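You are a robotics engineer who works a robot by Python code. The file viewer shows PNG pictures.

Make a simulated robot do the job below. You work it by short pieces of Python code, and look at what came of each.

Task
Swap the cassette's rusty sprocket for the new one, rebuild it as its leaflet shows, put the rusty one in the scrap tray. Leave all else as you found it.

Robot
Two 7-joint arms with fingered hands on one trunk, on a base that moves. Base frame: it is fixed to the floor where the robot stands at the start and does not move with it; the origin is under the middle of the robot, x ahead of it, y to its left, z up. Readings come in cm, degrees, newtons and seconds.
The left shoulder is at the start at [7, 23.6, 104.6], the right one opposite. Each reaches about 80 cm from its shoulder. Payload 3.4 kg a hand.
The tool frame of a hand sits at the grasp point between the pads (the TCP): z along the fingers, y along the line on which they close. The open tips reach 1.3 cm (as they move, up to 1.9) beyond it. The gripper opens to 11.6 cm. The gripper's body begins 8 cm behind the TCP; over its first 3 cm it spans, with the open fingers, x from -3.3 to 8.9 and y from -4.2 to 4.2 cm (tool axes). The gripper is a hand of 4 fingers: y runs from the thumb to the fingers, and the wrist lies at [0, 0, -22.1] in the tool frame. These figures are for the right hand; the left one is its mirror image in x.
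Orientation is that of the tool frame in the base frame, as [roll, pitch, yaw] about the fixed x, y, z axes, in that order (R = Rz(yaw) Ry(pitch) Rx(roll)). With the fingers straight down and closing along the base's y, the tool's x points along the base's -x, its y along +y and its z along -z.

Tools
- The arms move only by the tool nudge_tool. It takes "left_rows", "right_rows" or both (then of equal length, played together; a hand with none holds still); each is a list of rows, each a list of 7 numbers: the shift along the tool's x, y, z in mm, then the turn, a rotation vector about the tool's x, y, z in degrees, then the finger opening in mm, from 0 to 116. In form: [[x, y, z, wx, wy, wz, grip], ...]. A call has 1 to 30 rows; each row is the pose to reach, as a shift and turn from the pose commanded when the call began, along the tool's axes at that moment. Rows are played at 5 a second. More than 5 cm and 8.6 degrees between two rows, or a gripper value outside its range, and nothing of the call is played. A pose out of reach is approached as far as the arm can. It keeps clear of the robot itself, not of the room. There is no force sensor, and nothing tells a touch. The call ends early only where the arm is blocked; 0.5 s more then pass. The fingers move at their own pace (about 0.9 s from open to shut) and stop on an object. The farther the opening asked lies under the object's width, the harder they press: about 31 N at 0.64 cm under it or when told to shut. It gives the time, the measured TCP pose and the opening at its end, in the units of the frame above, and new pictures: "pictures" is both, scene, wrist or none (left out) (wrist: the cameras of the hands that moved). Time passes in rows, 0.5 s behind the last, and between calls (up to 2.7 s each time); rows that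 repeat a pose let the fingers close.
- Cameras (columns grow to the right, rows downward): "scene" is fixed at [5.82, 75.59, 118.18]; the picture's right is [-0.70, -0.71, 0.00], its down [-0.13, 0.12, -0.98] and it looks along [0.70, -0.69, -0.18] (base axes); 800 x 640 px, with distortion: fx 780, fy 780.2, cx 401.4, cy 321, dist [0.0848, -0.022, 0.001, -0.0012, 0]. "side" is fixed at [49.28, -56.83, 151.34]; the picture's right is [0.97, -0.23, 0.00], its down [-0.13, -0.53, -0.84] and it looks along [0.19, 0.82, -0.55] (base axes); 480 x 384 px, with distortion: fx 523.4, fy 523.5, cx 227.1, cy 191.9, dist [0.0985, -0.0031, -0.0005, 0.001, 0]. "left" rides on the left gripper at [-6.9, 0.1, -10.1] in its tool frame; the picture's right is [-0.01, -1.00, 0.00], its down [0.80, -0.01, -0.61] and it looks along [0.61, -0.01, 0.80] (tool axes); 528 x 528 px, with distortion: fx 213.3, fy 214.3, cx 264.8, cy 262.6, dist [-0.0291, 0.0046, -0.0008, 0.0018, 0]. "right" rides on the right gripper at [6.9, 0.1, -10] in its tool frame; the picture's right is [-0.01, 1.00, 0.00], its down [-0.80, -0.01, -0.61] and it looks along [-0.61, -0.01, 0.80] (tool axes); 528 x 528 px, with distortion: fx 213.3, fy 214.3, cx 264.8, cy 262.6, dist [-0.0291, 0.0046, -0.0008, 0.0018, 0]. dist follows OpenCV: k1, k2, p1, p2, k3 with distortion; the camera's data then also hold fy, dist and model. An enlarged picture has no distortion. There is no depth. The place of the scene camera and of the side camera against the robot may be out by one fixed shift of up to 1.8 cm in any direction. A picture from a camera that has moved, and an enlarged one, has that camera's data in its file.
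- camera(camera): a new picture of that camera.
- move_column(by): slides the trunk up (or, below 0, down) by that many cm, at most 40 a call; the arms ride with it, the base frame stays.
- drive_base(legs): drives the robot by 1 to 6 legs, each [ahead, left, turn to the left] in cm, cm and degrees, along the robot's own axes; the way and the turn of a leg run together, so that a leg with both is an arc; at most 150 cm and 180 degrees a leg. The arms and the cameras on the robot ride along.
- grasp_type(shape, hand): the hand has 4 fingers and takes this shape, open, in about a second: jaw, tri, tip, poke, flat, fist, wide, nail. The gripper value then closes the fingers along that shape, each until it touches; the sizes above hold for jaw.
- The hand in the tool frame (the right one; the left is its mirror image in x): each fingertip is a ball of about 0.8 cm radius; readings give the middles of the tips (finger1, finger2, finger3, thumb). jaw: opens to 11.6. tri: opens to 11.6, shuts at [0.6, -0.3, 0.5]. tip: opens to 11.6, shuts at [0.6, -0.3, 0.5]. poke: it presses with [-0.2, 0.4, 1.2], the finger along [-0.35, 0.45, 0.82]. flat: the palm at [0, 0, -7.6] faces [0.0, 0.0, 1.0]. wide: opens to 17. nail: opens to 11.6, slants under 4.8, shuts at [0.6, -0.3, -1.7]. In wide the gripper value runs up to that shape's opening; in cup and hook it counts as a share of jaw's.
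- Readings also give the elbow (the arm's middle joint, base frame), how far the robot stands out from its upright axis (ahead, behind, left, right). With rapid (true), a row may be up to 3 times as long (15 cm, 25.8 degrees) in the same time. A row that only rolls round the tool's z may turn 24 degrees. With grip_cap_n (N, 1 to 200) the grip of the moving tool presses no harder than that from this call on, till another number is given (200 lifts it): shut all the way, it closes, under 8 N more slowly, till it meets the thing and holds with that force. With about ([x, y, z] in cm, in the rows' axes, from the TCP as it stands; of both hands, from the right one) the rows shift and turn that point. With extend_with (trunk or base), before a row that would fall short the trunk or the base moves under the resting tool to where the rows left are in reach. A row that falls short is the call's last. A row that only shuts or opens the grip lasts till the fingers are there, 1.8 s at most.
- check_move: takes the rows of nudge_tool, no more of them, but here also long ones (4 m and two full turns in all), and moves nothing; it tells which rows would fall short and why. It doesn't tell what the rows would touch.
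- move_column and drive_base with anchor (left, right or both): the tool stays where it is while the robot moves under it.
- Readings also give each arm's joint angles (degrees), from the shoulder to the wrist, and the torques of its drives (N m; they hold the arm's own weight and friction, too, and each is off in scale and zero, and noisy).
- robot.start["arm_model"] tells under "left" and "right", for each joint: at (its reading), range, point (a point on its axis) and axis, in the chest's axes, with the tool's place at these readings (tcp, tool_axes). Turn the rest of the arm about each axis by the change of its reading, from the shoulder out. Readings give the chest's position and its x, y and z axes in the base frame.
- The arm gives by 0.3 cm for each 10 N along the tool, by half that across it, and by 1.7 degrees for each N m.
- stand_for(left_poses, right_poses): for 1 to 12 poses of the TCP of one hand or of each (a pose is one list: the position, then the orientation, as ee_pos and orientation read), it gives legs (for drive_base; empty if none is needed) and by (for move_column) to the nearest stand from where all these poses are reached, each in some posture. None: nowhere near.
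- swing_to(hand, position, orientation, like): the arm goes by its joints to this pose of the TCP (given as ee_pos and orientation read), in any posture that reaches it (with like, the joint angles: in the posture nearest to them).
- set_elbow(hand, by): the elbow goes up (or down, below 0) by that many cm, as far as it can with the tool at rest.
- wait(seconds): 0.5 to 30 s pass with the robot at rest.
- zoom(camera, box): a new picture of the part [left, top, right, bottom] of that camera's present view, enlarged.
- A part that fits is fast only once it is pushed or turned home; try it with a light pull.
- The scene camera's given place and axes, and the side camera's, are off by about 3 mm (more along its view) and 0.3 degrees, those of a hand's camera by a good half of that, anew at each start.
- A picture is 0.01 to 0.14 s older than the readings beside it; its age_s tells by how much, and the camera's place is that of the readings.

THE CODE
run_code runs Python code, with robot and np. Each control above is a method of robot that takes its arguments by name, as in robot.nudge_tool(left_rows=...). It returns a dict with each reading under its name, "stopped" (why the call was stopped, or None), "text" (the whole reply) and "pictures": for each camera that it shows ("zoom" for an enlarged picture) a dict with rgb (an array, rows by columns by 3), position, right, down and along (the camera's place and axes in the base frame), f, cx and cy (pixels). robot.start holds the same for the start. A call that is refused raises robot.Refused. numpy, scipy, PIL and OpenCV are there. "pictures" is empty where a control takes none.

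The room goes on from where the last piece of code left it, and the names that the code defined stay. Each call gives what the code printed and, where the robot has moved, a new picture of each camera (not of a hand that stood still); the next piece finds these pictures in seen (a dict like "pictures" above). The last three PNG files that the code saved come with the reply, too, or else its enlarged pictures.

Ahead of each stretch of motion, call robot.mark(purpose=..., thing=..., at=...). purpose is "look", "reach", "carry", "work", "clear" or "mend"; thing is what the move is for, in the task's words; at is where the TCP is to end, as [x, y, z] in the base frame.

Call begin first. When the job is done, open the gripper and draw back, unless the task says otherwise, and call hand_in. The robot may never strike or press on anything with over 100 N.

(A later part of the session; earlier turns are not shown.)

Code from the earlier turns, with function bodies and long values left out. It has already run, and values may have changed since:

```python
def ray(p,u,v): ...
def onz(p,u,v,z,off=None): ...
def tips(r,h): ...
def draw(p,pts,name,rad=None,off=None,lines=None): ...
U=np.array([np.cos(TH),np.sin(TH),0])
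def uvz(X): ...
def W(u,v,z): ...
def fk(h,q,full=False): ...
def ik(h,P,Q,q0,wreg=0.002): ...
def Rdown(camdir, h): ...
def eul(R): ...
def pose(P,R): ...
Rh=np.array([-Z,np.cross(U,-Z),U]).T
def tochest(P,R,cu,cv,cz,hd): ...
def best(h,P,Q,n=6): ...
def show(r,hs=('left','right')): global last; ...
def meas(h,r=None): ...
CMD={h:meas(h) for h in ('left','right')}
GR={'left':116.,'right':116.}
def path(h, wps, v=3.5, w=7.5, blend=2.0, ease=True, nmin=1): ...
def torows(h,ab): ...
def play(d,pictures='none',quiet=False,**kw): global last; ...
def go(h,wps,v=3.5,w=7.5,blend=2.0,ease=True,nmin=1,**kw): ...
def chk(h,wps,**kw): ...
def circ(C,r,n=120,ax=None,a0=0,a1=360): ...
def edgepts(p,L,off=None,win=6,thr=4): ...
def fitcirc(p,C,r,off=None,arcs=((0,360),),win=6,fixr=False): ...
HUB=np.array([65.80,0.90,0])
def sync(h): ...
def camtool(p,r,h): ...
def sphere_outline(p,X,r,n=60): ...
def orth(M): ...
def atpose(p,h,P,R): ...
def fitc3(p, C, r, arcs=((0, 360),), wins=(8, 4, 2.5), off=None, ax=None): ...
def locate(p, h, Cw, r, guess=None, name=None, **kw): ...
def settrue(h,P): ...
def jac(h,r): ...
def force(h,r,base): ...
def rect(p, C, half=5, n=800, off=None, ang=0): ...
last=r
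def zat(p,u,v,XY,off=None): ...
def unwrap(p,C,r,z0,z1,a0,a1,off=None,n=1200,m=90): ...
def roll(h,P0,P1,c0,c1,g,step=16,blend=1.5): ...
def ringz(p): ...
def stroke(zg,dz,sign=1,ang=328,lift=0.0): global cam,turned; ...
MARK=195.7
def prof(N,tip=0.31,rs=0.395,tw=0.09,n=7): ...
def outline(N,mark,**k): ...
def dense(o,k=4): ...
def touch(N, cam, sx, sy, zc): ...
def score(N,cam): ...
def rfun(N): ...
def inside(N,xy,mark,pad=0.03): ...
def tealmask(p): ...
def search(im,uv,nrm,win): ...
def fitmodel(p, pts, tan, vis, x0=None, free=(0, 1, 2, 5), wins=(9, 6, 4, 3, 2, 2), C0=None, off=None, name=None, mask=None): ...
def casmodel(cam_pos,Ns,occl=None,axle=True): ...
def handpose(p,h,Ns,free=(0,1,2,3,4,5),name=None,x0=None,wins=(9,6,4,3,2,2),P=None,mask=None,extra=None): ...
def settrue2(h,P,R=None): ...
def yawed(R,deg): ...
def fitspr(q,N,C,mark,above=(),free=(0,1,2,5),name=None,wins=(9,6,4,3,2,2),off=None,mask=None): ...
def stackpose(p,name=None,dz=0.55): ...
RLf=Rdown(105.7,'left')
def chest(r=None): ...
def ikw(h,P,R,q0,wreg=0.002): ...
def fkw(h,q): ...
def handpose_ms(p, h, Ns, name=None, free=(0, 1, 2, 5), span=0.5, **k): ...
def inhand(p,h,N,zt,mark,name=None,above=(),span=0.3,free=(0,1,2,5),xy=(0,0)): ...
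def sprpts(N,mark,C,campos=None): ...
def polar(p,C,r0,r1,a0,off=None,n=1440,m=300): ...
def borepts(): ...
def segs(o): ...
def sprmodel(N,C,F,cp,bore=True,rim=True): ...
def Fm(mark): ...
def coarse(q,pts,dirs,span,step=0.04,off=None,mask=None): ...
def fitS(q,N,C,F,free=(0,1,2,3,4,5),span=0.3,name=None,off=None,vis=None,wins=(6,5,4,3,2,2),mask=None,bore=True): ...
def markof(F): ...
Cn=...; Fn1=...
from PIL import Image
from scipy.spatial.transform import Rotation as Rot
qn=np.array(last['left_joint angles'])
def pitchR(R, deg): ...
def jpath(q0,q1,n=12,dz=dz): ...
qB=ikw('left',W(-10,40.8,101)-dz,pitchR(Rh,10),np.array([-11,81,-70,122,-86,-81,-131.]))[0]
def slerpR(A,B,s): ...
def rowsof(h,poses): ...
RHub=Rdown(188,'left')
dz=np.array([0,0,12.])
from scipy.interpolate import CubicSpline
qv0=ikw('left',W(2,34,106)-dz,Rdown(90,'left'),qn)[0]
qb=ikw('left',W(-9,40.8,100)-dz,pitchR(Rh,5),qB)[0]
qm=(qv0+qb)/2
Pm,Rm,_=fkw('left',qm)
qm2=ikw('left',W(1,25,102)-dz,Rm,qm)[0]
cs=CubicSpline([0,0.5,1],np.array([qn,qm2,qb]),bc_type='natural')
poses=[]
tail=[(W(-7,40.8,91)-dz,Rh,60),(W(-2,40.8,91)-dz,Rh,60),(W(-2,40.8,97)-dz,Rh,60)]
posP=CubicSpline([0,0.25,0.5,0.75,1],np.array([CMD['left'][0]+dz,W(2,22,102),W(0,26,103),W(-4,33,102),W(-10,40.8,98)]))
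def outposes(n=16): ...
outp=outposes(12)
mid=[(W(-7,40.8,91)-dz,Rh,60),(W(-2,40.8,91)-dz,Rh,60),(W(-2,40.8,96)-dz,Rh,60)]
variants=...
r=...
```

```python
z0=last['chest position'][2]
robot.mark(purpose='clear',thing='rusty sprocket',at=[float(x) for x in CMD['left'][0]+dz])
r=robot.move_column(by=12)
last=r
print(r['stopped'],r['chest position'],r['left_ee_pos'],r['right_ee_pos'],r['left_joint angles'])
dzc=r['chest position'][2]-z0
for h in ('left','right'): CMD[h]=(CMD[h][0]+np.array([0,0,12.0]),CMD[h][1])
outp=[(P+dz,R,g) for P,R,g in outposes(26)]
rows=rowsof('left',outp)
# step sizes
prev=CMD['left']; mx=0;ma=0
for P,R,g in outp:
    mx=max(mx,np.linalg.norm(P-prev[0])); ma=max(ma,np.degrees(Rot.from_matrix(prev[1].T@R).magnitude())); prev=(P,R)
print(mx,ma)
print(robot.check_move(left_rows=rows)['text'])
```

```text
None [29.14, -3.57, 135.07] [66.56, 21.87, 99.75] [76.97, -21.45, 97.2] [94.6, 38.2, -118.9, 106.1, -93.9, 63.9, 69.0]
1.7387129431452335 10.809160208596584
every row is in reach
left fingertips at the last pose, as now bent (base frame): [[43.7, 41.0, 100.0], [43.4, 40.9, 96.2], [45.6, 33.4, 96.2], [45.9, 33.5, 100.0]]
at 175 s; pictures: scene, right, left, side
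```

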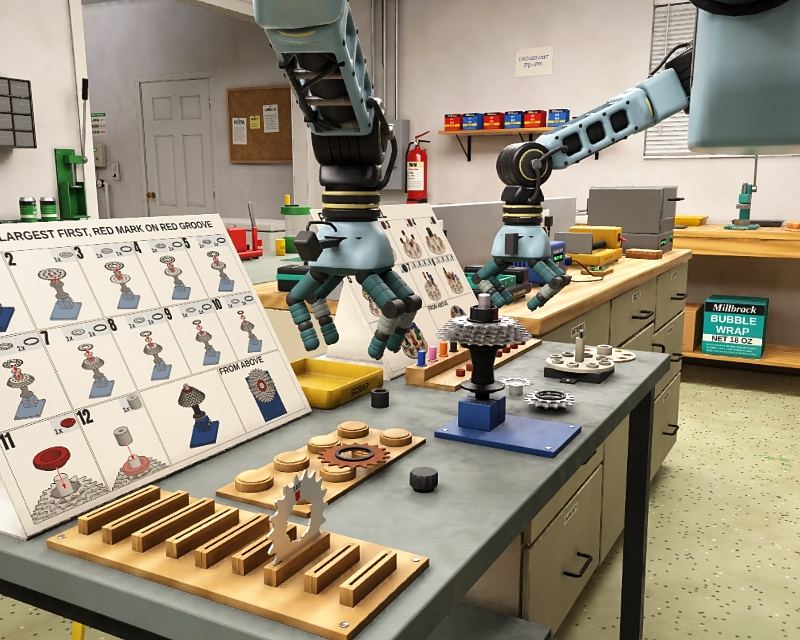

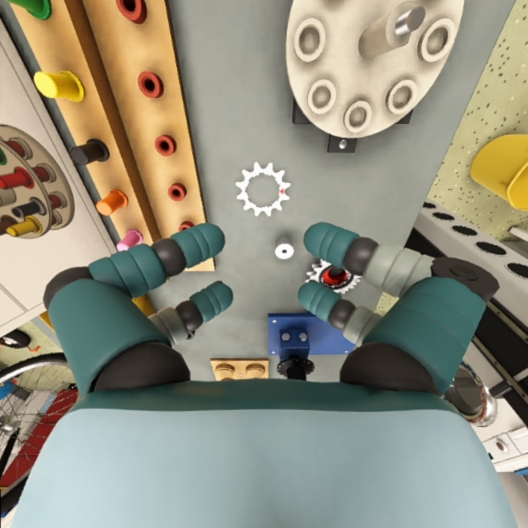

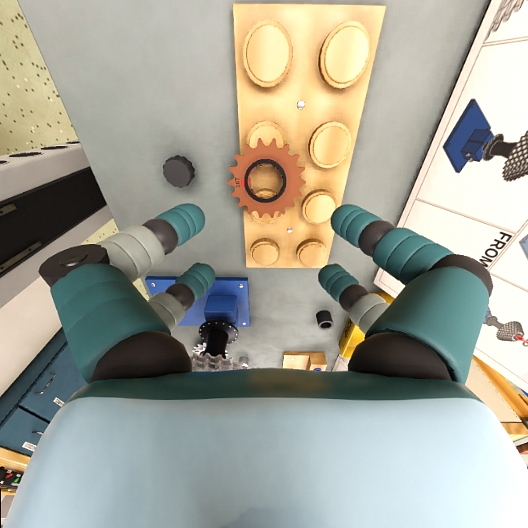

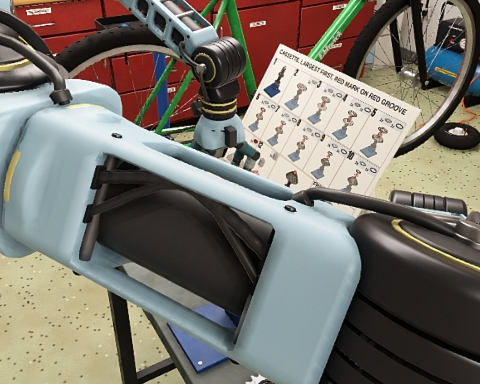

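```python
S=np.linspace(0,1,401)
Rs=[fkw('left',cs(s))[1] for s in S]
Rerr=Rs[0].T@CMD['left'][1]
Rend_err=Rs[-1].T@Rh
Rs=[R@slerpR(Rerr,Rend_err,s) for R,s in zip(Rs,S)]
posP=CubicSpline([0,0.25,0.5,0.75,0.9,1],np.array([CMD['left'][0],W(2,22,102),W(0,26,103),W(-5,33,102),W(-9.3,38.5,99),W(-10,40.8,95.5)]))
Ps=[posP(s) for s in S]
# final descent and approach
for s in np.linspace(0,1,60)[1:]:
    a=W(-10,40.8,95.5); b=W(-10,41.2,91.5); c=W(-7.0,40.8,91.0)
    Ps.append((1-s)**2*a+2*s*(1-s)*b+s*s*c); Rs.append(Rh)
cost=[0]
for i in range(1,len(Ps)):
    cost.append(cost[-1]+max(np.linalg.norm(Ps[i]-Ps[i-1])/2.2,np.degrees(Rot.from_matrix(Rs[i-1].T@Rs[i]).magnitude())/8.2))
cost=np.array(cost); print(cost[-1])
n=min(30,int(np.ceil(cost[-1])))
idx=[int(np.argmin(abs(cost-c))) for c in np.linspace(0,cost[-1],n+1)[1:]]
poses=[(Ps[i],Rs[i],60) for i in idx]
prev=CMD['left']; mx=0;ma=0
for P,R,g in poses:
    mx=max(mx,np.linalg.norm(P-prev[0])); ma=max(ma,np.degrees(Rot.from_matrix(prev[1].T@R).magnitude())); prev=(P,R)
print(n,mx,ma)
rowsL=rowsof('left',poses)
print(robot.check_move(left_rows=rowsL)['text'])
for P,R,g in poses[-10:]: print(np.round(uvz(P),1))
```

```text
27.344798907226767
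28 2.2242232803750848 8.264837417694777
every row is in reach
left fingertips at the last pose, as now bent (base frame): [[46.4, 41.8, 93.0], [46.4, 41.8, 89.2], [48.6, 34.3, 89.2], [48.6, 34.3, 93.0]]
[ -4.2  32.  102.3]
[ -5.5  33.6 101.8]
[ -6.8  35.2 101.1]
[ -8.1  36.8 100.3]
[-9.1 38.3 99.2]
[-9.9 39.7 97.8]
[-10.1  40.7  95.9]
[-9.8 40.9 93.8]
[-8.9 41.  91.9]
[-7.  40.8 91. ]
at 175 s; pictures: scene, side
```

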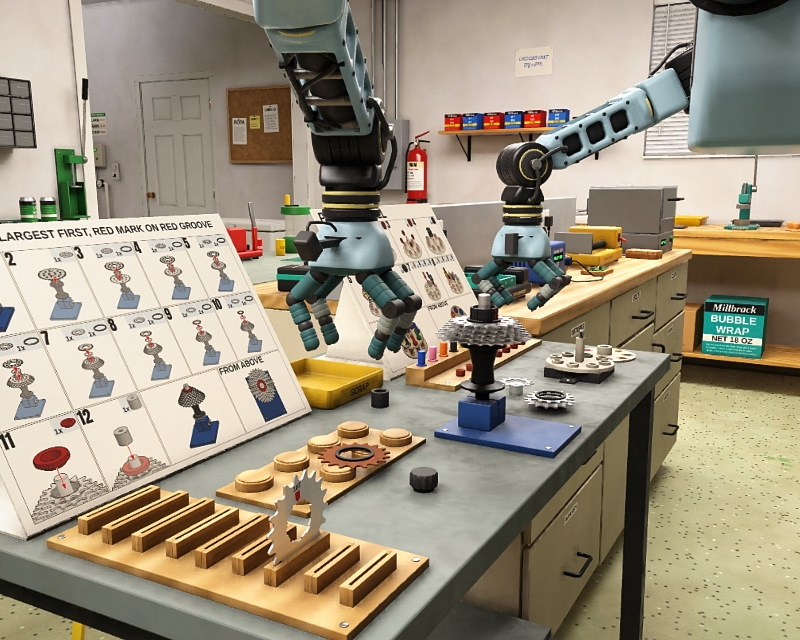

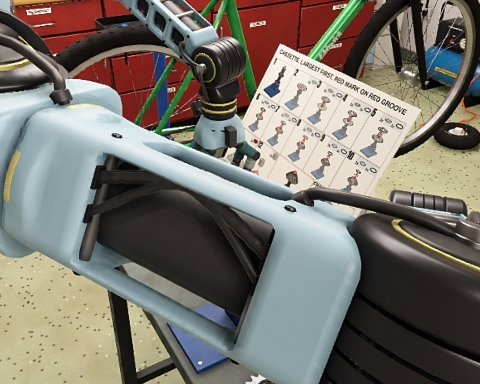

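```python
Ps=[posP(s) for s in S]
for s in np.linspace(0,1,60)[1:]:
    a=W(-10,40.8,95.5); b=W(-10,41.2,92.3); c=W(-6.3,40.8,91.7)
    Ps.append((1-s)**2*a+2*s*(1-s)*b+s*s*c)
cost=[0]
for i in range(1,len(Ps)):
    cost.append(cost[-1]+max(np.linalg.norm(Ps[i]-Ps[i-1])/(2.2 if i<430 else 1.3),np.degrees(Rot.from_matrix(Rs[i-1].T@Rs[i]).magnitude())/8.2))
cost=np.array(cost); n=min(30,int(np.ceil(cost[-1])))
idx=[int(np.argmin(abs(cost-c))) for c in np.linspace(0,cost[-1],n+1)[1:]]
poses=[(Ps[i],Rs[i],60) for i in idx]
rowsL=rowsof('left',poses)
robot.mark(purpose='reach',thing='new sprocket',at=[float(x) for x in poses[-1][0]])
r=robot.nudge_tool(left_rows=rowsL,pictures='both')
last=r; CMD['left']=(poses[-1][0],poses[-1][1]); GR['left']=60
print(r['stopped'],r['t'],uvz(np.array(r['left_ee_pos'])),r['left_orientation'],r['left_joint angles'],r['chest position'],r['left_fingertips'])
print(r['text'][:400])
```

```text
None 182.3 [-6.69 40.78 91.83] [86.3, 89.9, 102.5] [-6.1, 62.1, -80.3, 90.4, -92.2, -86.1, -118.0] [28.82, -3.42, 135.32] [[-1.88, 3.82, -0.66], [1.89, 3.8, -0.62], [1.86, -3.86, -0.63], [-1.86, -3.79, -0.59]]
t: 182.3
left_ee_pos: [48.45, 38.41, 91.83]
left_orientation: [86.3, 89.9, 102.5]
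left_grip_width: 6.03
left_shape: nail
left_fingertips: [[-1.88, 3.82, -0.66], [1.89, 3.8, -0.62], [1.86, -3.86, -0.63], [-1.86, -3.79, -0.59]]
left_joint angles: [-6.1, 62.1, -80.3, 90.4, -92.2, -86.1, -118.0]
left_joint torques: [0.97, 6.99, 0.49, 1.24, -0.38, -0.71, -0.04]
left_elbow: [22.13, 42.96, 119.92]
right_
at 182 s; pictures: scene, left, side
```

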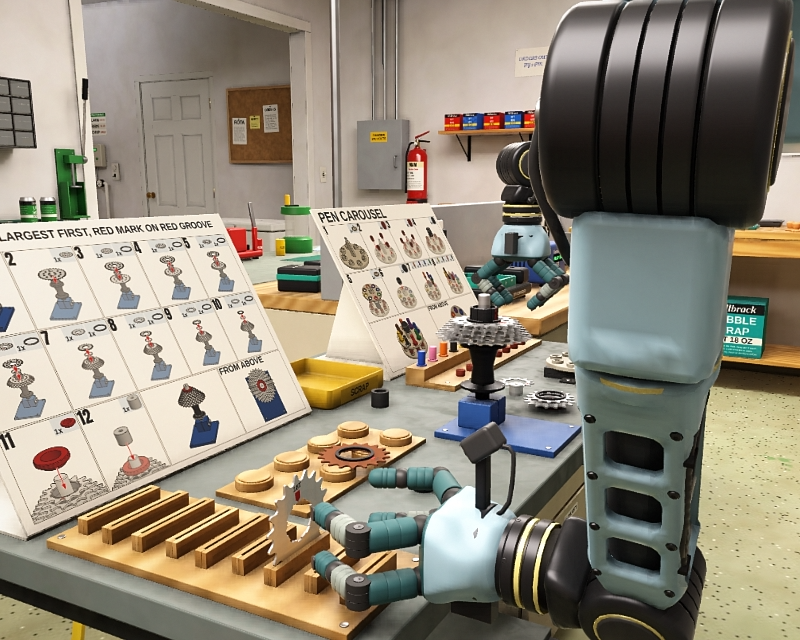

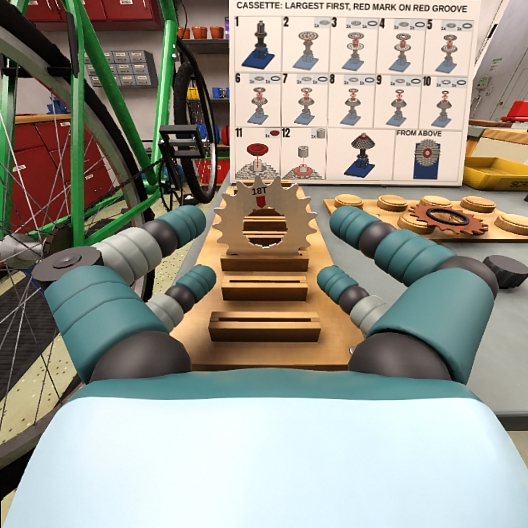

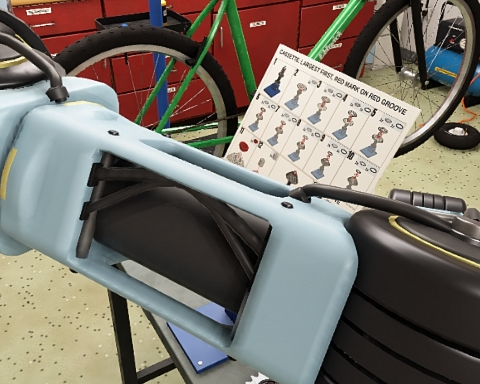

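```python
z=robot.zoom(camera='left',box=[190,155,340,305])['pictures']['zoom']
q=atpose(z,'left',*CMD['left'])
C0=Cn+W(0.35,0,-0.1)-W(0,0,0)
vis=lambda X: X[:,2]>88.4
try:
    out=fitS(q,18,C0,Fn1,span=0.3,name='/tmp/f.png',vis=vis)
except Exception as e:
    print('err',e); out=fitS(q,18,C0,Fn1,span=0.3,name='/tmp/f.png')
print(out)
Image.fromarray(z['rgb']).save('/tmp/z.png')
```

```text
(array([52.835, 39.721, 90.558]), array([[-0.058, -0.264, -0.963],
       [ 0.122,  0.955, -0.269],
       [ 0.991, -0.133, -0.023]]), 0.26, 558)
at 182 s; pictures: f.png, z.png
```

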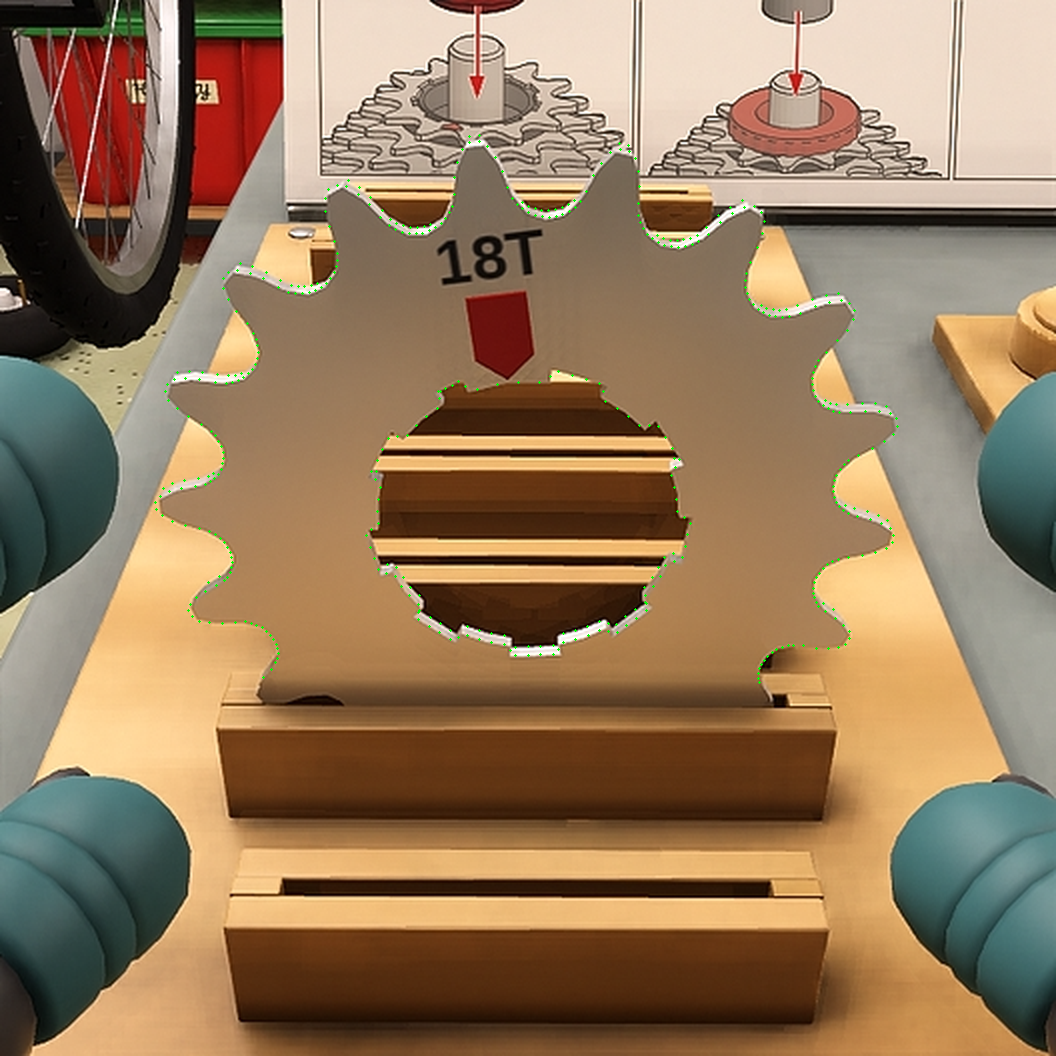

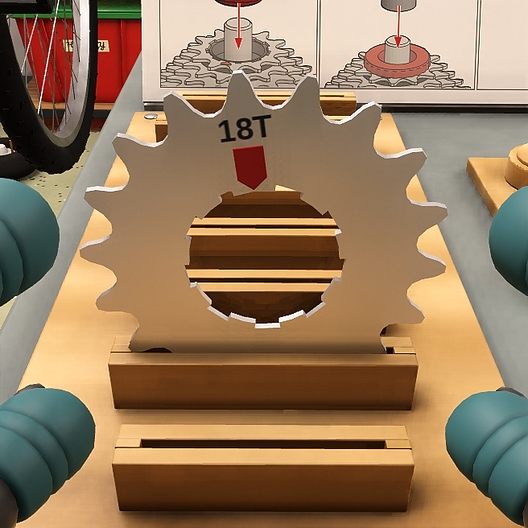

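```python
CnL,FnL=out[0],out[1]
print(uvz(CnL))
def onu(p,x,y,u):
    o=np.array(p['position']); d=ray(p,x,y)
    if isinstance(d,tuple): o,d=d
    t=(u-uvz(o)[0])/(d@U); return uvz(o+t*d)
uf=uvz(CnL)[0]+0.023*2.4
for x,y in ((108.5,353),(416.5,353.5)):
    a=onu(q,x,y,uf-0.03); print('slot front edge',a)
zb=a[2]
for x,y in ((108.5,365),(418,365.5),(115,337),(412,337.5),(112.5,448),(414,448),(112,464),(414,465),(110,475),(415,475)):
    print((x,y),uvz(onz(q,x,y,zb)))
```

```text
[-2.12 40.87 90.56]
slot front edge [-2.09 44.5  88.07]
slot front edge [-2.09 37.25 88.14]
(108.5, 365) [-2.66 44.4  88.14]
(418, 365.5) [-2.57 37.29 88.14]
(115, 337) [-1.52 44.43 88.14]
(412, 337.5) [-1.43 37.25 88.14]
(112.5, 448) [-5.44 43.86 88.14]
(414, 448) [-5.37 37.83 88.14]
(112, 464) [-5.9  43.79 88.14]
(414, 465) [-5.86 37.91 88.14]
(110, 475) [-6.2  43.78 88.14]
(415, 475) [-6.13 37.94 88.14]
at 182 s; pictures: none, as the robot has not moved
```

```python
TBr=np.array(last['left_joint torques'])
Pg=W(-1.72,40.87,90.86)
robot.mark(purpose='reach',thing='new sprocket',at=[float(x) for x in Pg])
poses=[(W(-5.3,40.85,91.35),Rh,59),(W(-4.2,40.87,91.0),Rh,59),(W(-3.3,40.87,90.87),Rh,59),(W(-2.7,40.87,90.86),Rh,59),(W(-2.25,40.87,90.86),Rh,59),(W(-1.95,40.87,90.86),Rh,59),(Pg,Rh,59)]
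def run(h,poses,**kw):
    global last
    rows=rowsof(h,poses)
    r=robot.nudge_tool(**{h+'_rows':rows},**kw); last=r
    if r['stopped'] is None: CMD[h]=(np.array(poses[-1][0]),poses[-1][1])
    GR[h]=poses[-1][2]
    print('t',r['t'],'stopped',r['stopped'],'uvz',np.round(uvz(np.array(r[h+'_ee_pos'])),2),'cmd',np.round(uvz(poses[-1][0]),2),'w',r[h+'_grip_width'],'\n tips',r[h+'_fingertips'],'\n q',r[h+'_joint angles'],'tq',r[h+'_joint torques'])
    return r
r=run('left',poses)
print(force('left',r,TBr))
z=robot.zoom(camera='left',box=[170,160,360,350])['pictures']['zoom']
q=atpose(z,'left',*CMD['left'])
o2=fitS(q,18,CnL+0.15*U,FnL,span=0.3,name='/tmp/f.png',vis=vis,mask=tealmask(z))
Pc,Rc=CMD['left']
print('in tool frame',Rc.T@(o2[0]-Pc),'normal',Rc.T@o2[1][:,2],o2[2:])
zs=robot.zoom(camera='scene',box=[240,460,390,610])['pictures']['zoom']; Image.fromarray(zs['rgb']).save('/tmp/zs.png')
```

```text
t 184.2 stopped None uvz [-2.22 40.88 90.89] cmd [-1.72 40.87 90.86] w 5.85 
 tips [[-1.91, 3.77, -0.65], [1.96, 3.71, -0.74], [1.93, -3.83, -0.72], [-1.9, -3.69, -0.67]] 
 q [-1.7, 59.6, -78.0, 86.6, -90.7, -79.9, -116.9] tq [2.97, 7.85, 1.84, 1.43, -0.21, -0.46, -0.03]
[ 4.69  2.44 -0.96 -0.03  0.05 -0.2 ]
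in tool frame [ 0.228  0.011 -0.006] normal [-0.051 -0.    -0.999] (0.25, 505)
at 184 s; pictures: scene, left, side, f.png, zs.png
```

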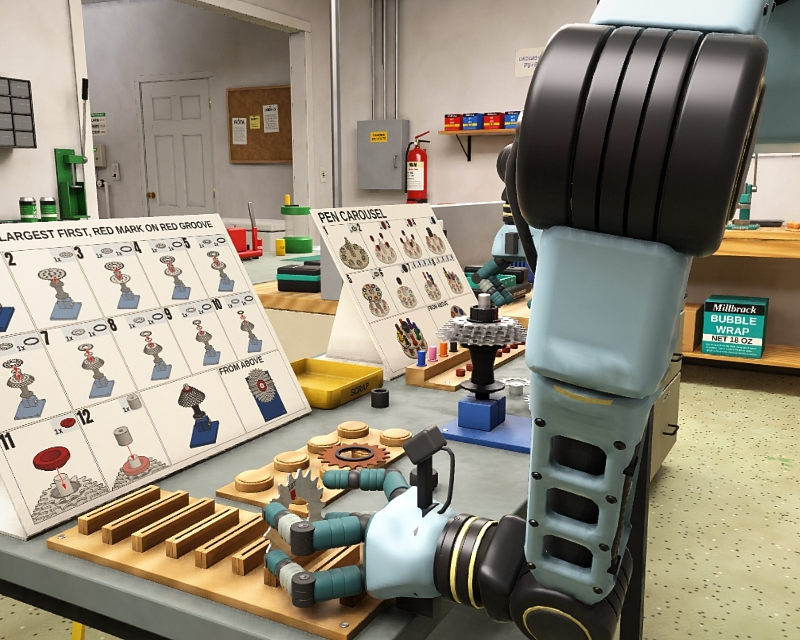

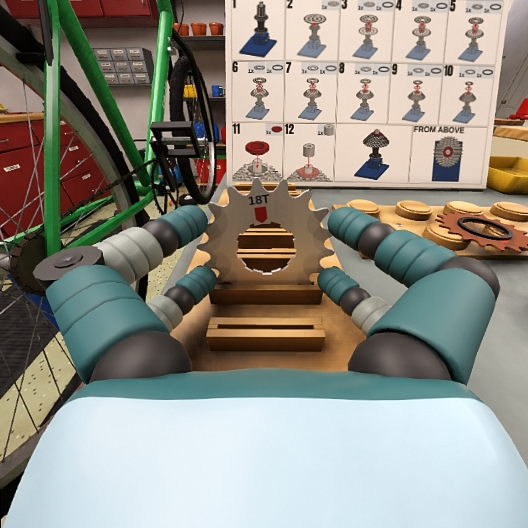

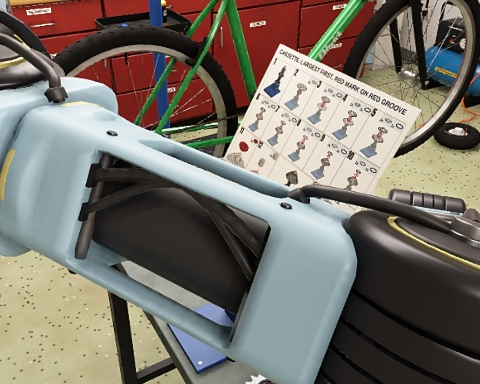

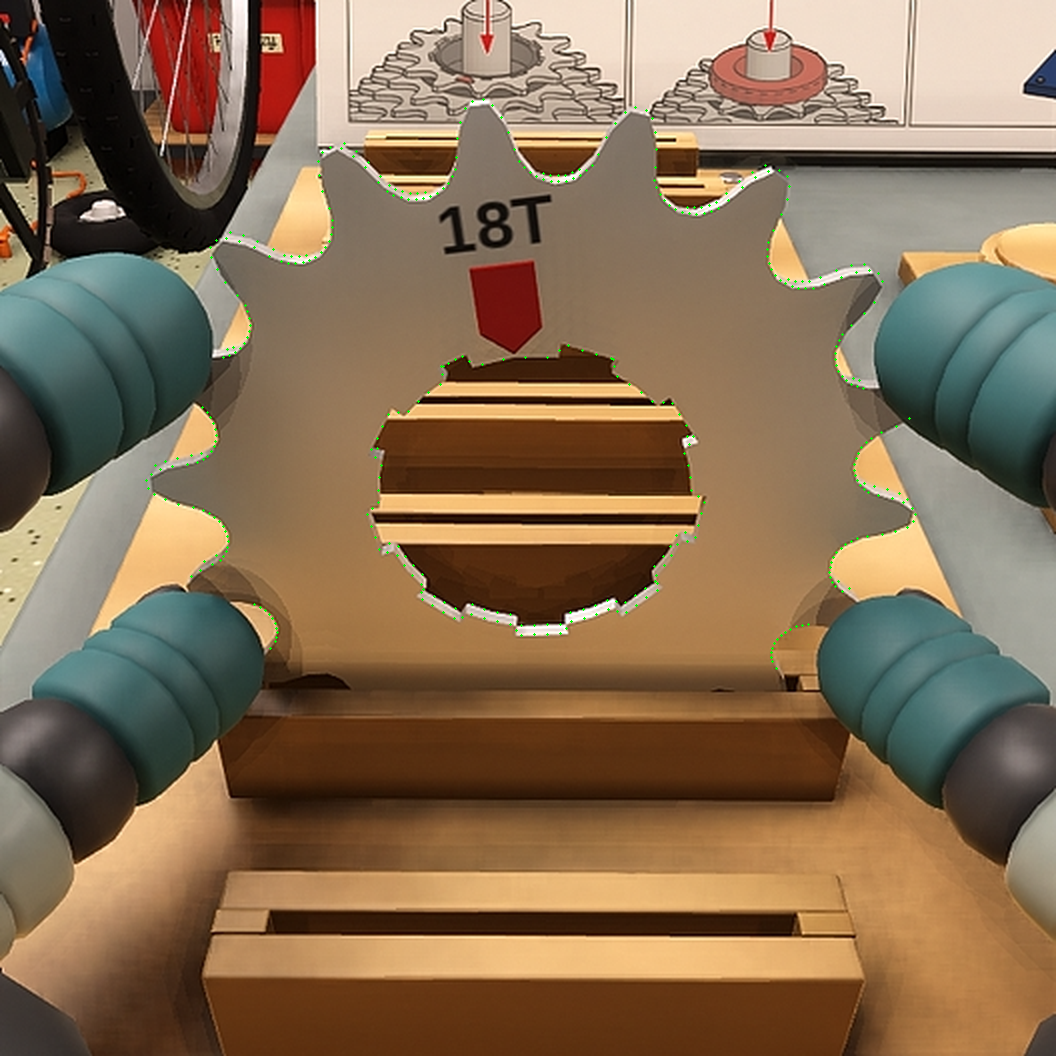

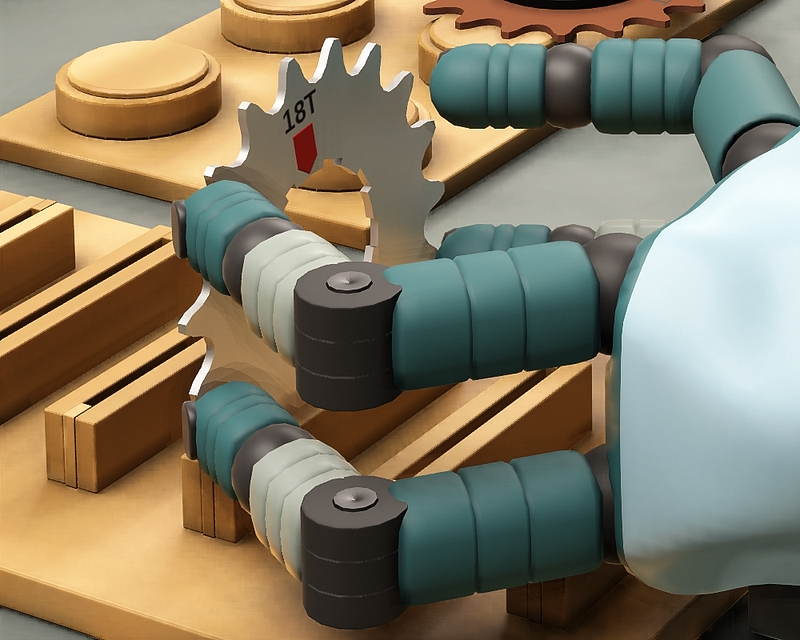

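```python
R4=pitchR(Rh,4.5)
Pg2=W(-1.58,40.87,90.80)
robot.mark(purpose='reach',thing='new sprocket',at=[float(x) for x in Pg2])
poses=[(W(-1.66,40.87,90.82),R4,59),(Pg2,R4,59),(Pg2,R4,50.5),(Pg2,R4,50.5),(Pg2,R4,50.5)]
r=run('left',poses,grip_cap_n=10)
print(force('left',r,TBr))
def inh(h,N,C,F,box=[170,160,360,350],name='/tmp/f.png',vis=None,**k):
    z=robot.zoom(camera=h,box=box)['pictures']['zoom']
    q=atpose(z,h,*CMD[h])
    o=fitS(q,N,C,F,name=name,vis=vis,mask=tealmask(z),**k)
    Pc,Rc=CMD[h]
    print('in tool frame',np.round(Rc.T@(o[0]-Pc),3),'normal',np.round(Rc.T@o[1][:,2],3),'mark',np.round(Rc.T@o[1][:,0],3),o[2:])
    return o,z
o3,z=inh('left',18,o2[0]-0.1*U,o2[1],vis=vis)
zs=robot.zoom(camera='scene',box=[240,460,390,610])['pictures']['zoom']; Image.fromarray(zs['rgb']).save('/tmp/zs.png')
```

```text
t 185.8 stopped None uvz [-2.09 40.84 90.92] cmd [-1.58 40.87 90.8 ] w 5.77 
 tips [[-1.91, 3.4, -0.68], [1.96, 3.61, -0.68], [1.93, -3.53, -0.68], [-1.93, -3.43, -0.86]] 
 q [-1.9, 62.7, -77.7, 91.5, -87.5, -76.1, -119.4] tq [3.72, 7.33, 2.42, 1.9, -0.65, -0.55, -0.01]
[ 6.18  1.55 -0.11 -0.06  0.04 -0.27]
in tool frame [ 0.217 -0.004 -0.064] normal [ 0.018  0.003 -1.   ] mark [-0.991  0.133 -0.017] (0.26, 466)
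at 186 s; pictures: scene, left, side, f.png, zs.png
```

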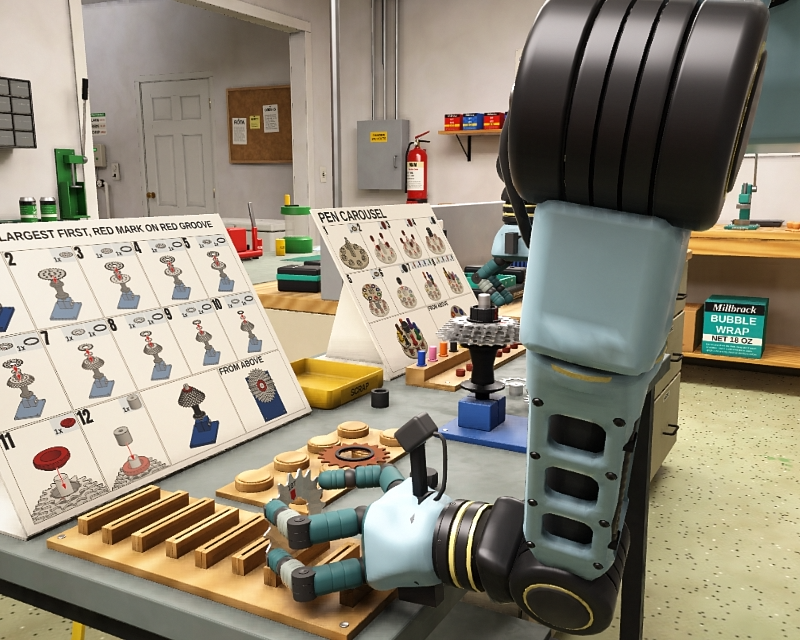

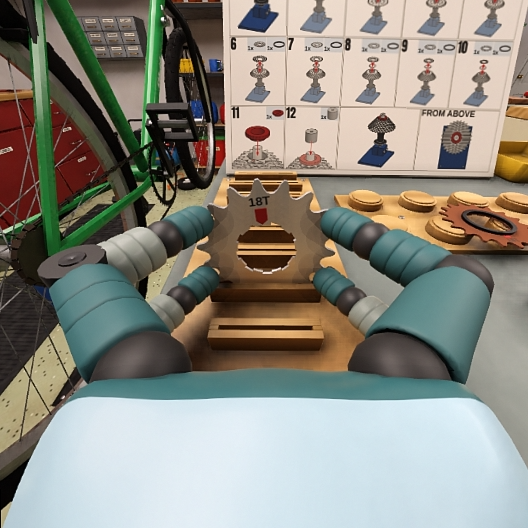

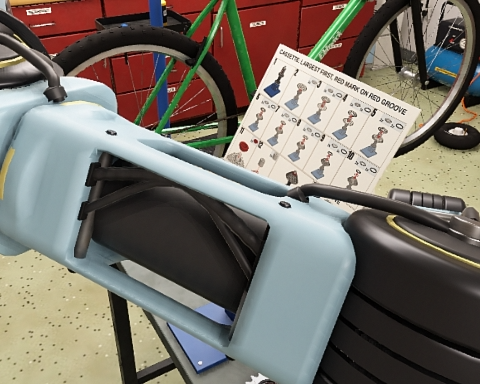

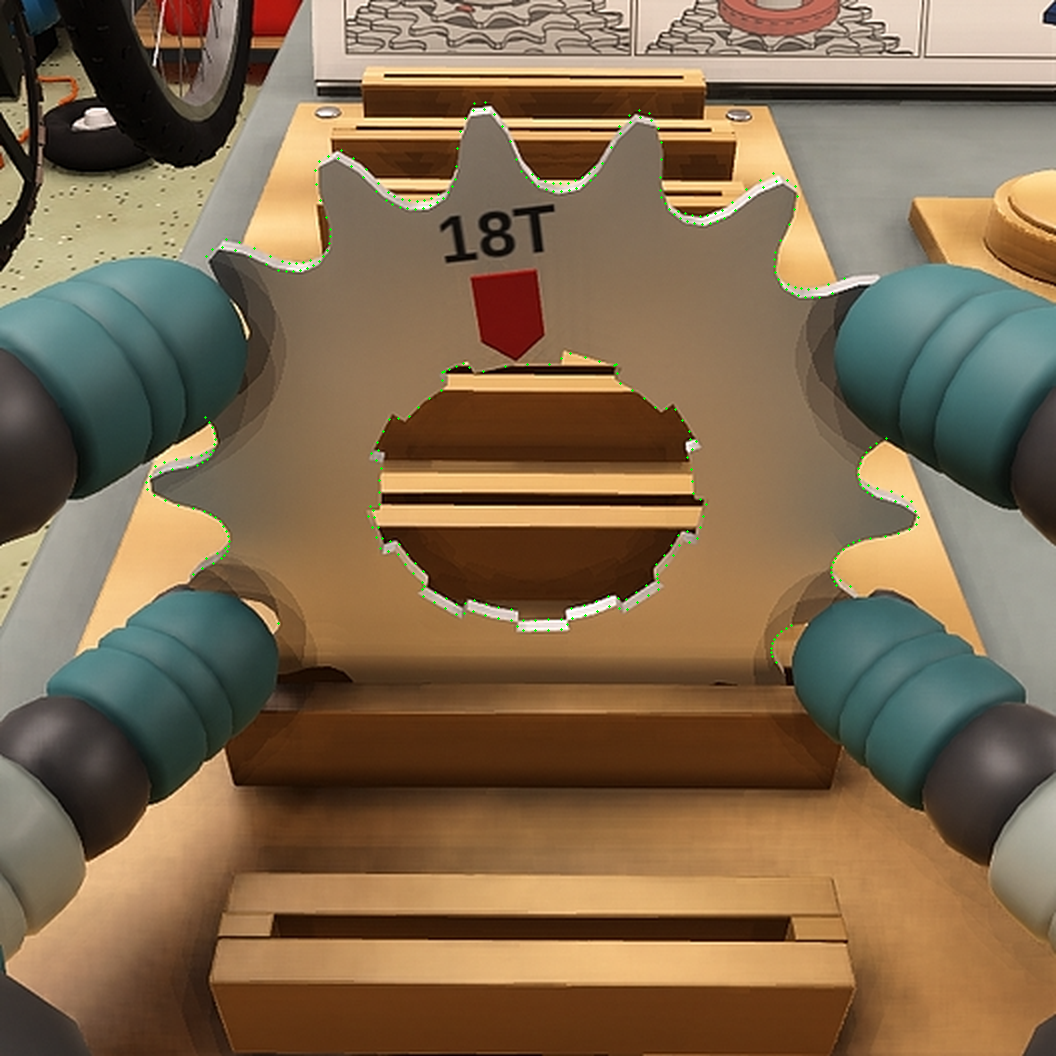

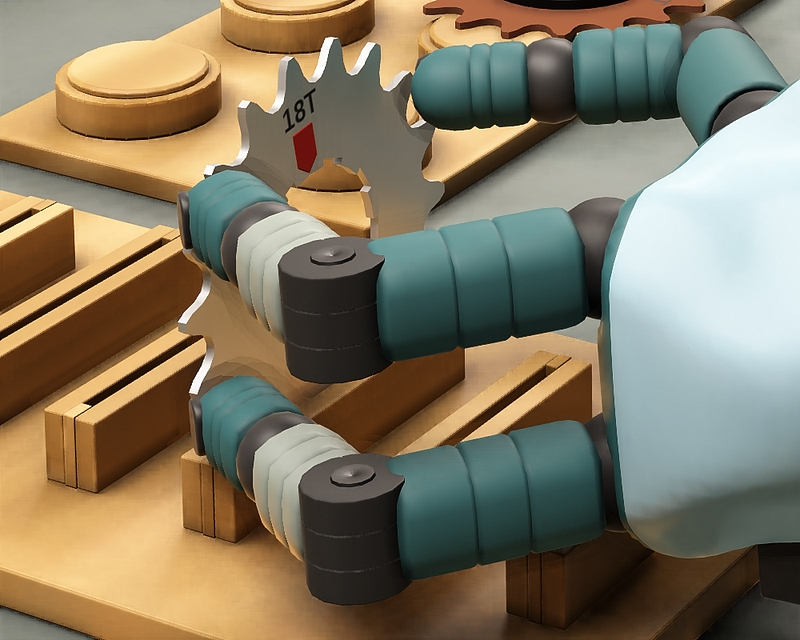

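```python
R2=pitchR(Rh,2.0)
robot.mark(purpose='carry',thing='new sprocket',at=[float(x) for x in W(-1.9,40.87,94.5)])
poses=[(W(-1.85,40.87,90.88),pitchR(Rh,3),51),(W(-1.95,40.87,91.2),R2,51),(W(-1.95,40.87,91.7),R2,51),(W(-1.94,40.87,92.3),R2,51),(W(-1.93,40.87,93.0),R2,51),(W(-1.9,40.87,93.8),R2,51),(W(-1.8,40.8,94.6),pitchR(Rh,5),51)]
poses=[(P,R,50.5) for P,R,g in poses]
def relS(h,o): 
    Pc,Rc=CMD[h]; return Rc.T@(o[0]-Pc), Rc.T@o[1]
def absS(h,rel):
    Pc,Rc=CMD[h]; return Pc+Rc@rel[0], Rc@rel[1]
rel=relS('left',o3)
r=run('left',poses)
o4,z=inh('left',18,*absS('left',rel))
rel=relS('left',o4)
```

```text
t 187.7 stopped None uvz [-2.08 40.78 94.66] cmd [-1.8 40.8 94.6] w 5.77 
 tips [[-1.91, 3.4, -0.68], [1.96, 3.61, -0.68], [1.93, -3.53, -0.68], [-1.93, -3.43, -0.86]] 
 q [-2.9, 70.3, -76.8, 102.5, -85.4, -75.9, -123.1] tq [1.96, 8.03, 1.52, 1.52, -0.52, -0.65, 0.03]
in tool frame [ 0.214 -0.01  -0.064] normal [ 0.022  0.002 -1.   ] mark [-0.991  0.132 -0.022] (0.26, 571)
at 188 s; pictures: scene, left, side, f.png
```

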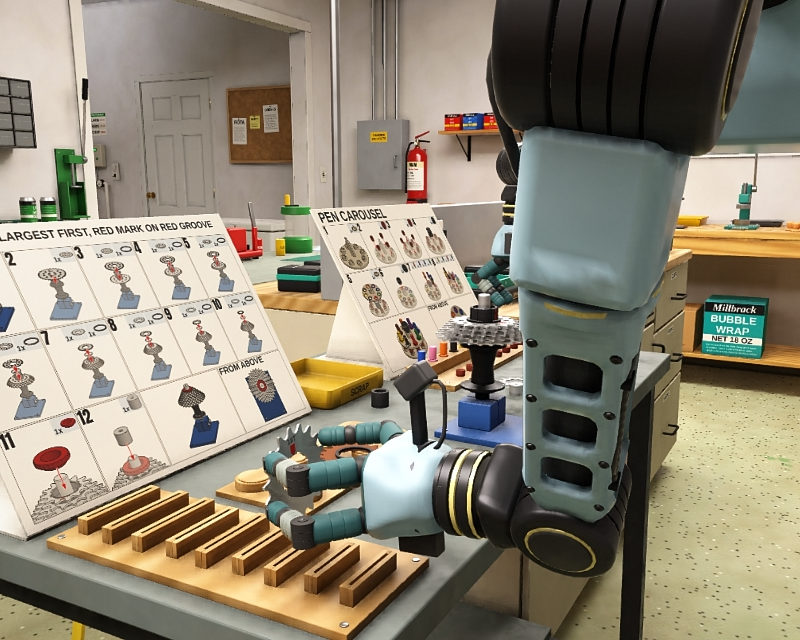

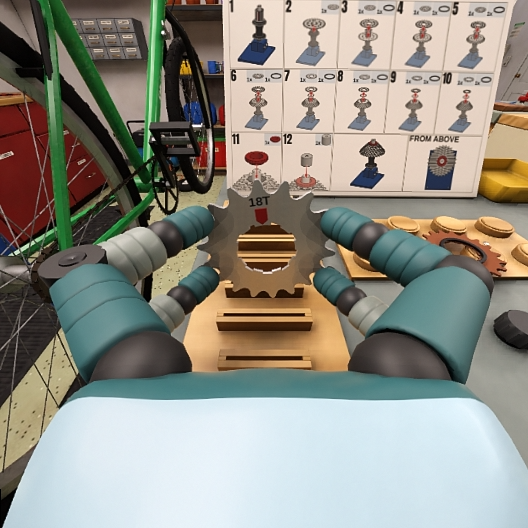

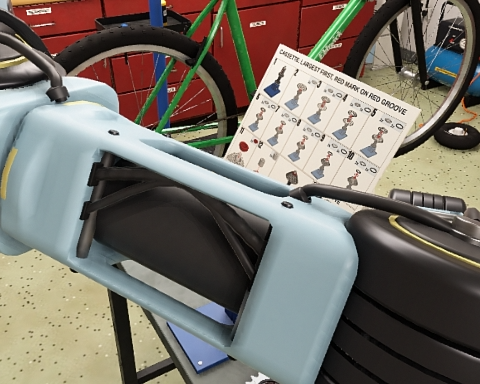

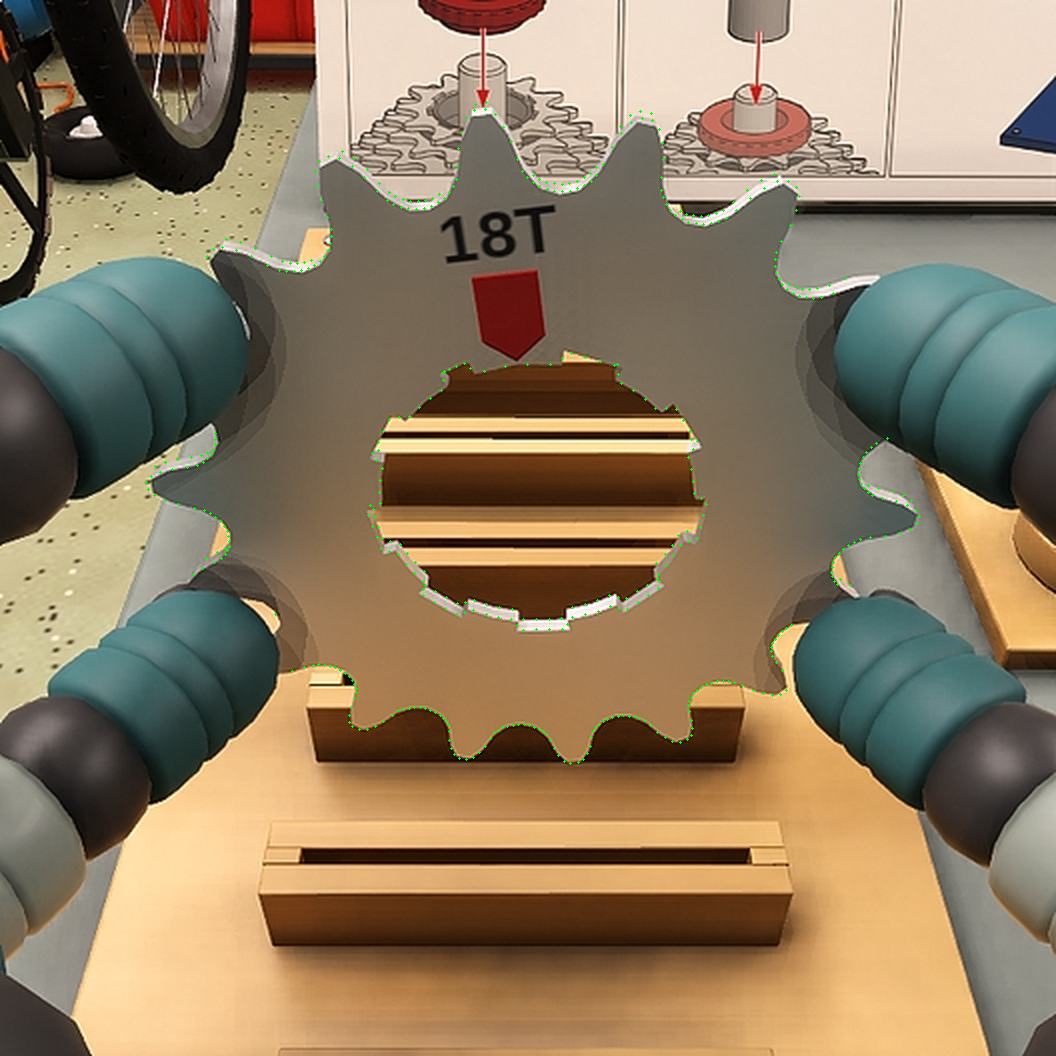

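```python
from scipy.spatial.transform import RotationSpline
def handfor(rel,C,F):
    R=F@rel[1].T
    return C-R@rel[0],R
FH=Fm(MARK)
PH,RH=handfor(rel,np.array([HUB[0],HUB[1],104.9]),FH)
print(uvz(PH),np.round(RH,3))
def spline_poses(h,keys,g,v=2.6,w=8.2,nmax=30,endslow=True):
    # keys: [(P,R)], starts from CMD
    Ps=[CMD[h][0]]+[k[0] for k in keys]; Rs=[CMD[h][1]]+[k[1] for k in keys]
    t=[0]
    for i in range(1,len(Ps)):
        t.append(t[-1]+max(np.linalg.norm(Ps[i]-Ps[i-1])/v,np.degrees(Rot.from_matrix(Rs[i-1].T@Rs[i]).magnitude())/w))
    cp=CubicSpline(t,np.array(Ps),bc_type='natural'); cr=RotationSpline(t,Rot.from_matrix(Rs))
    T=np.linspace(0,t[-1],600); PP=cp(T); RR=cr(T)
    dp=np.linalg.norm(np.diff(PP,axis=0),axis=1); da=np.degrees((RR[:-1].inv()*RR[1:]).magnitude())
    rem=np.cumsum(dp[::-1])[::-1]
    vv=np.minimum(v,0.8+0.45*rem) if endslow else v
    c=np.r_[0,np.cumsum(np.maximum(dp/vv,da/w))]
    n=int(np.ceil(c[-1]))
    ts=np.interp(np.linspace(0,c[-1],n+1)[1:],c,T)
    return [(cp(x),cr(x).as_matrix(),g) for x in ts]
R0=CMD['left'][1]
cands={}
for c1 in (60,90,120):
    keys=[(W(2,38,99),slerpR(R0,Rdown(c1,'left'),.5)),(W(4,29,103),Rdown(c1,'left')),(W(3,14,106.5),Rdown((c1+188)/2,'left')),(PH+np.array([0,0,0.8]),RH)]
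    po=spline_poses('left',keys,50.5,v=3.0)
    r=robot.check_move(left_rows=rowsof('left',po[:30])); cands[c1]=po
    print(c1,len(po),r['text'][:200])
```

```text
[ -0.21   0.02 104.83] [[ 0.99   0.141  0.022]
 [ 0.141 -0.99   0.001]
 [ 0.022  0.002 -1.   ]]
60 28 every row is in reach
left fingertips at the last pose, as now bent (base frame): [[64.4, -2.8, 106.4], [68.2, -2.4, 106.5], [67.1, 4.6, 106.4], [63.4, 4.0, 106.5]]
90 27 every row is in reach
left fingertips at the last pose, as now bent (base frame): [[64.4, -2.8, 106.4], [68.2, -2.4, 106.5], [67.1, 4.6, 106.4], [63.4, 4.0, 106.5]]
120 27 every row is in reach
left fingertips at the last pose, as now bent (base frame): [[64.4, -2.8, 106.4], [68.2, -2.4, 106.5], [67.1, 4.6, 106.4], [63.4, 4.0, 106.5]]
at 188 s; pictures: scene, side
```

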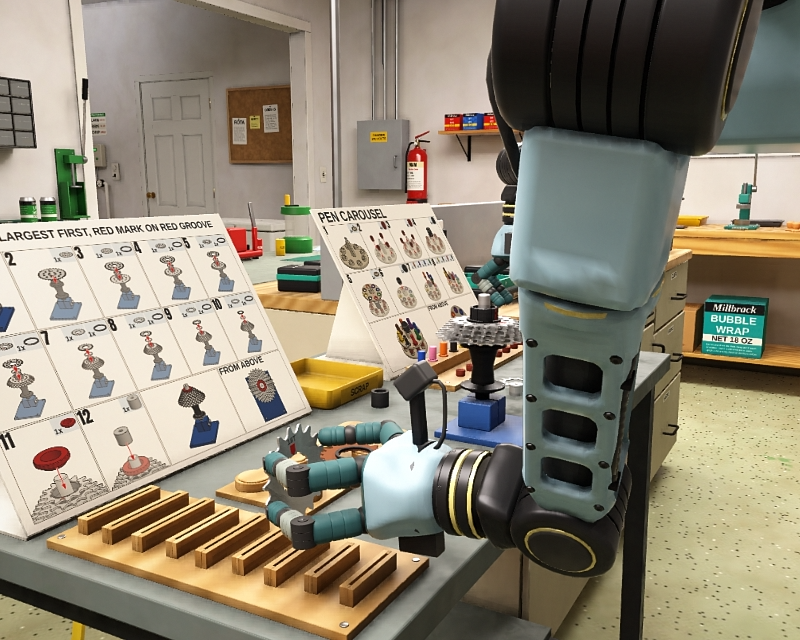

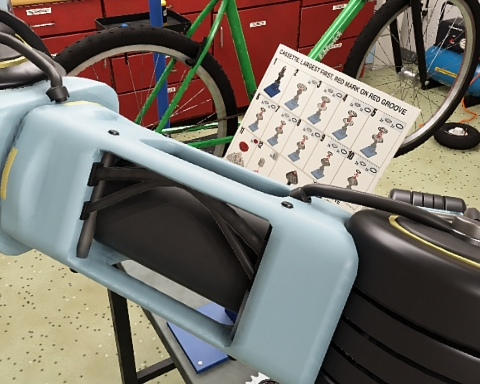

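```python
keys=[(W(2,38,99),slerpR(R0,Rdown(90,'left'),.5)),(W(4,29,103),Rdown(90,'left')),(W(2.5,14,106.8),Rdown(142,'left')),(W(0.2,3,106.6),Rdown(180,'left')),(PH+np.array([0,0,0.3]),RH)]
po=spline_poses('left',keys,50.5,v=3.0)
print(len(po),[np.round(uvz(p[0]),1).tolist() for p in po[-8:]])
c=robot.check_move(left_rows=rowsof('left',po[:30]))['text']; print(c[:80])
if len(po)<=30 and c.startswith('every'):
    robot.mark(purpose='carry',thing='new sprocket',at=[float(x) for x in po[-1][0]])
    r=run('left',po)
    o5,z=inh('left',18,*absS('left',rel))
```

```text
27 [[2.5, 13.8, 106.8], [2.0, 11.7, 107.3], [1.5, 9.5, 107.6], [1.0, 7.2, 107.6], [0.5, 4.7, 107.2], [0.1, 2.4, 106.3], [-0.1, 0.9, 105.6], [-0.2, 0.0, 105.1]]
every row is in reach
left fingertips at the last pose, as now bent (base frame)
t 193.9 stopped None uvz [  0.11  -0.1  105.13] cmd [ -0.21   0.02 105.13] w 5.03 
 tips [[-1.89, 3.08, -1.17], [1.88, 3.01, -1.24], [1.91, -3.07, -1.18], [-1.85, -3.1, -1.21]] 
 q [62.5, 7.5, -78.7, 99.1, 62.3, -100.4, -10.7] tq [9.93, -1.4, 4.84, 2.08, -0.07, 0.1, -0.05]
in tool frame [0.2   0.268 0.172] normal [-0.004  0.036 -0.999] mark [-0.99   0.143  0.009] (0.48, 204)
at 194 s; pictures: scene, left, side, f.png
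```

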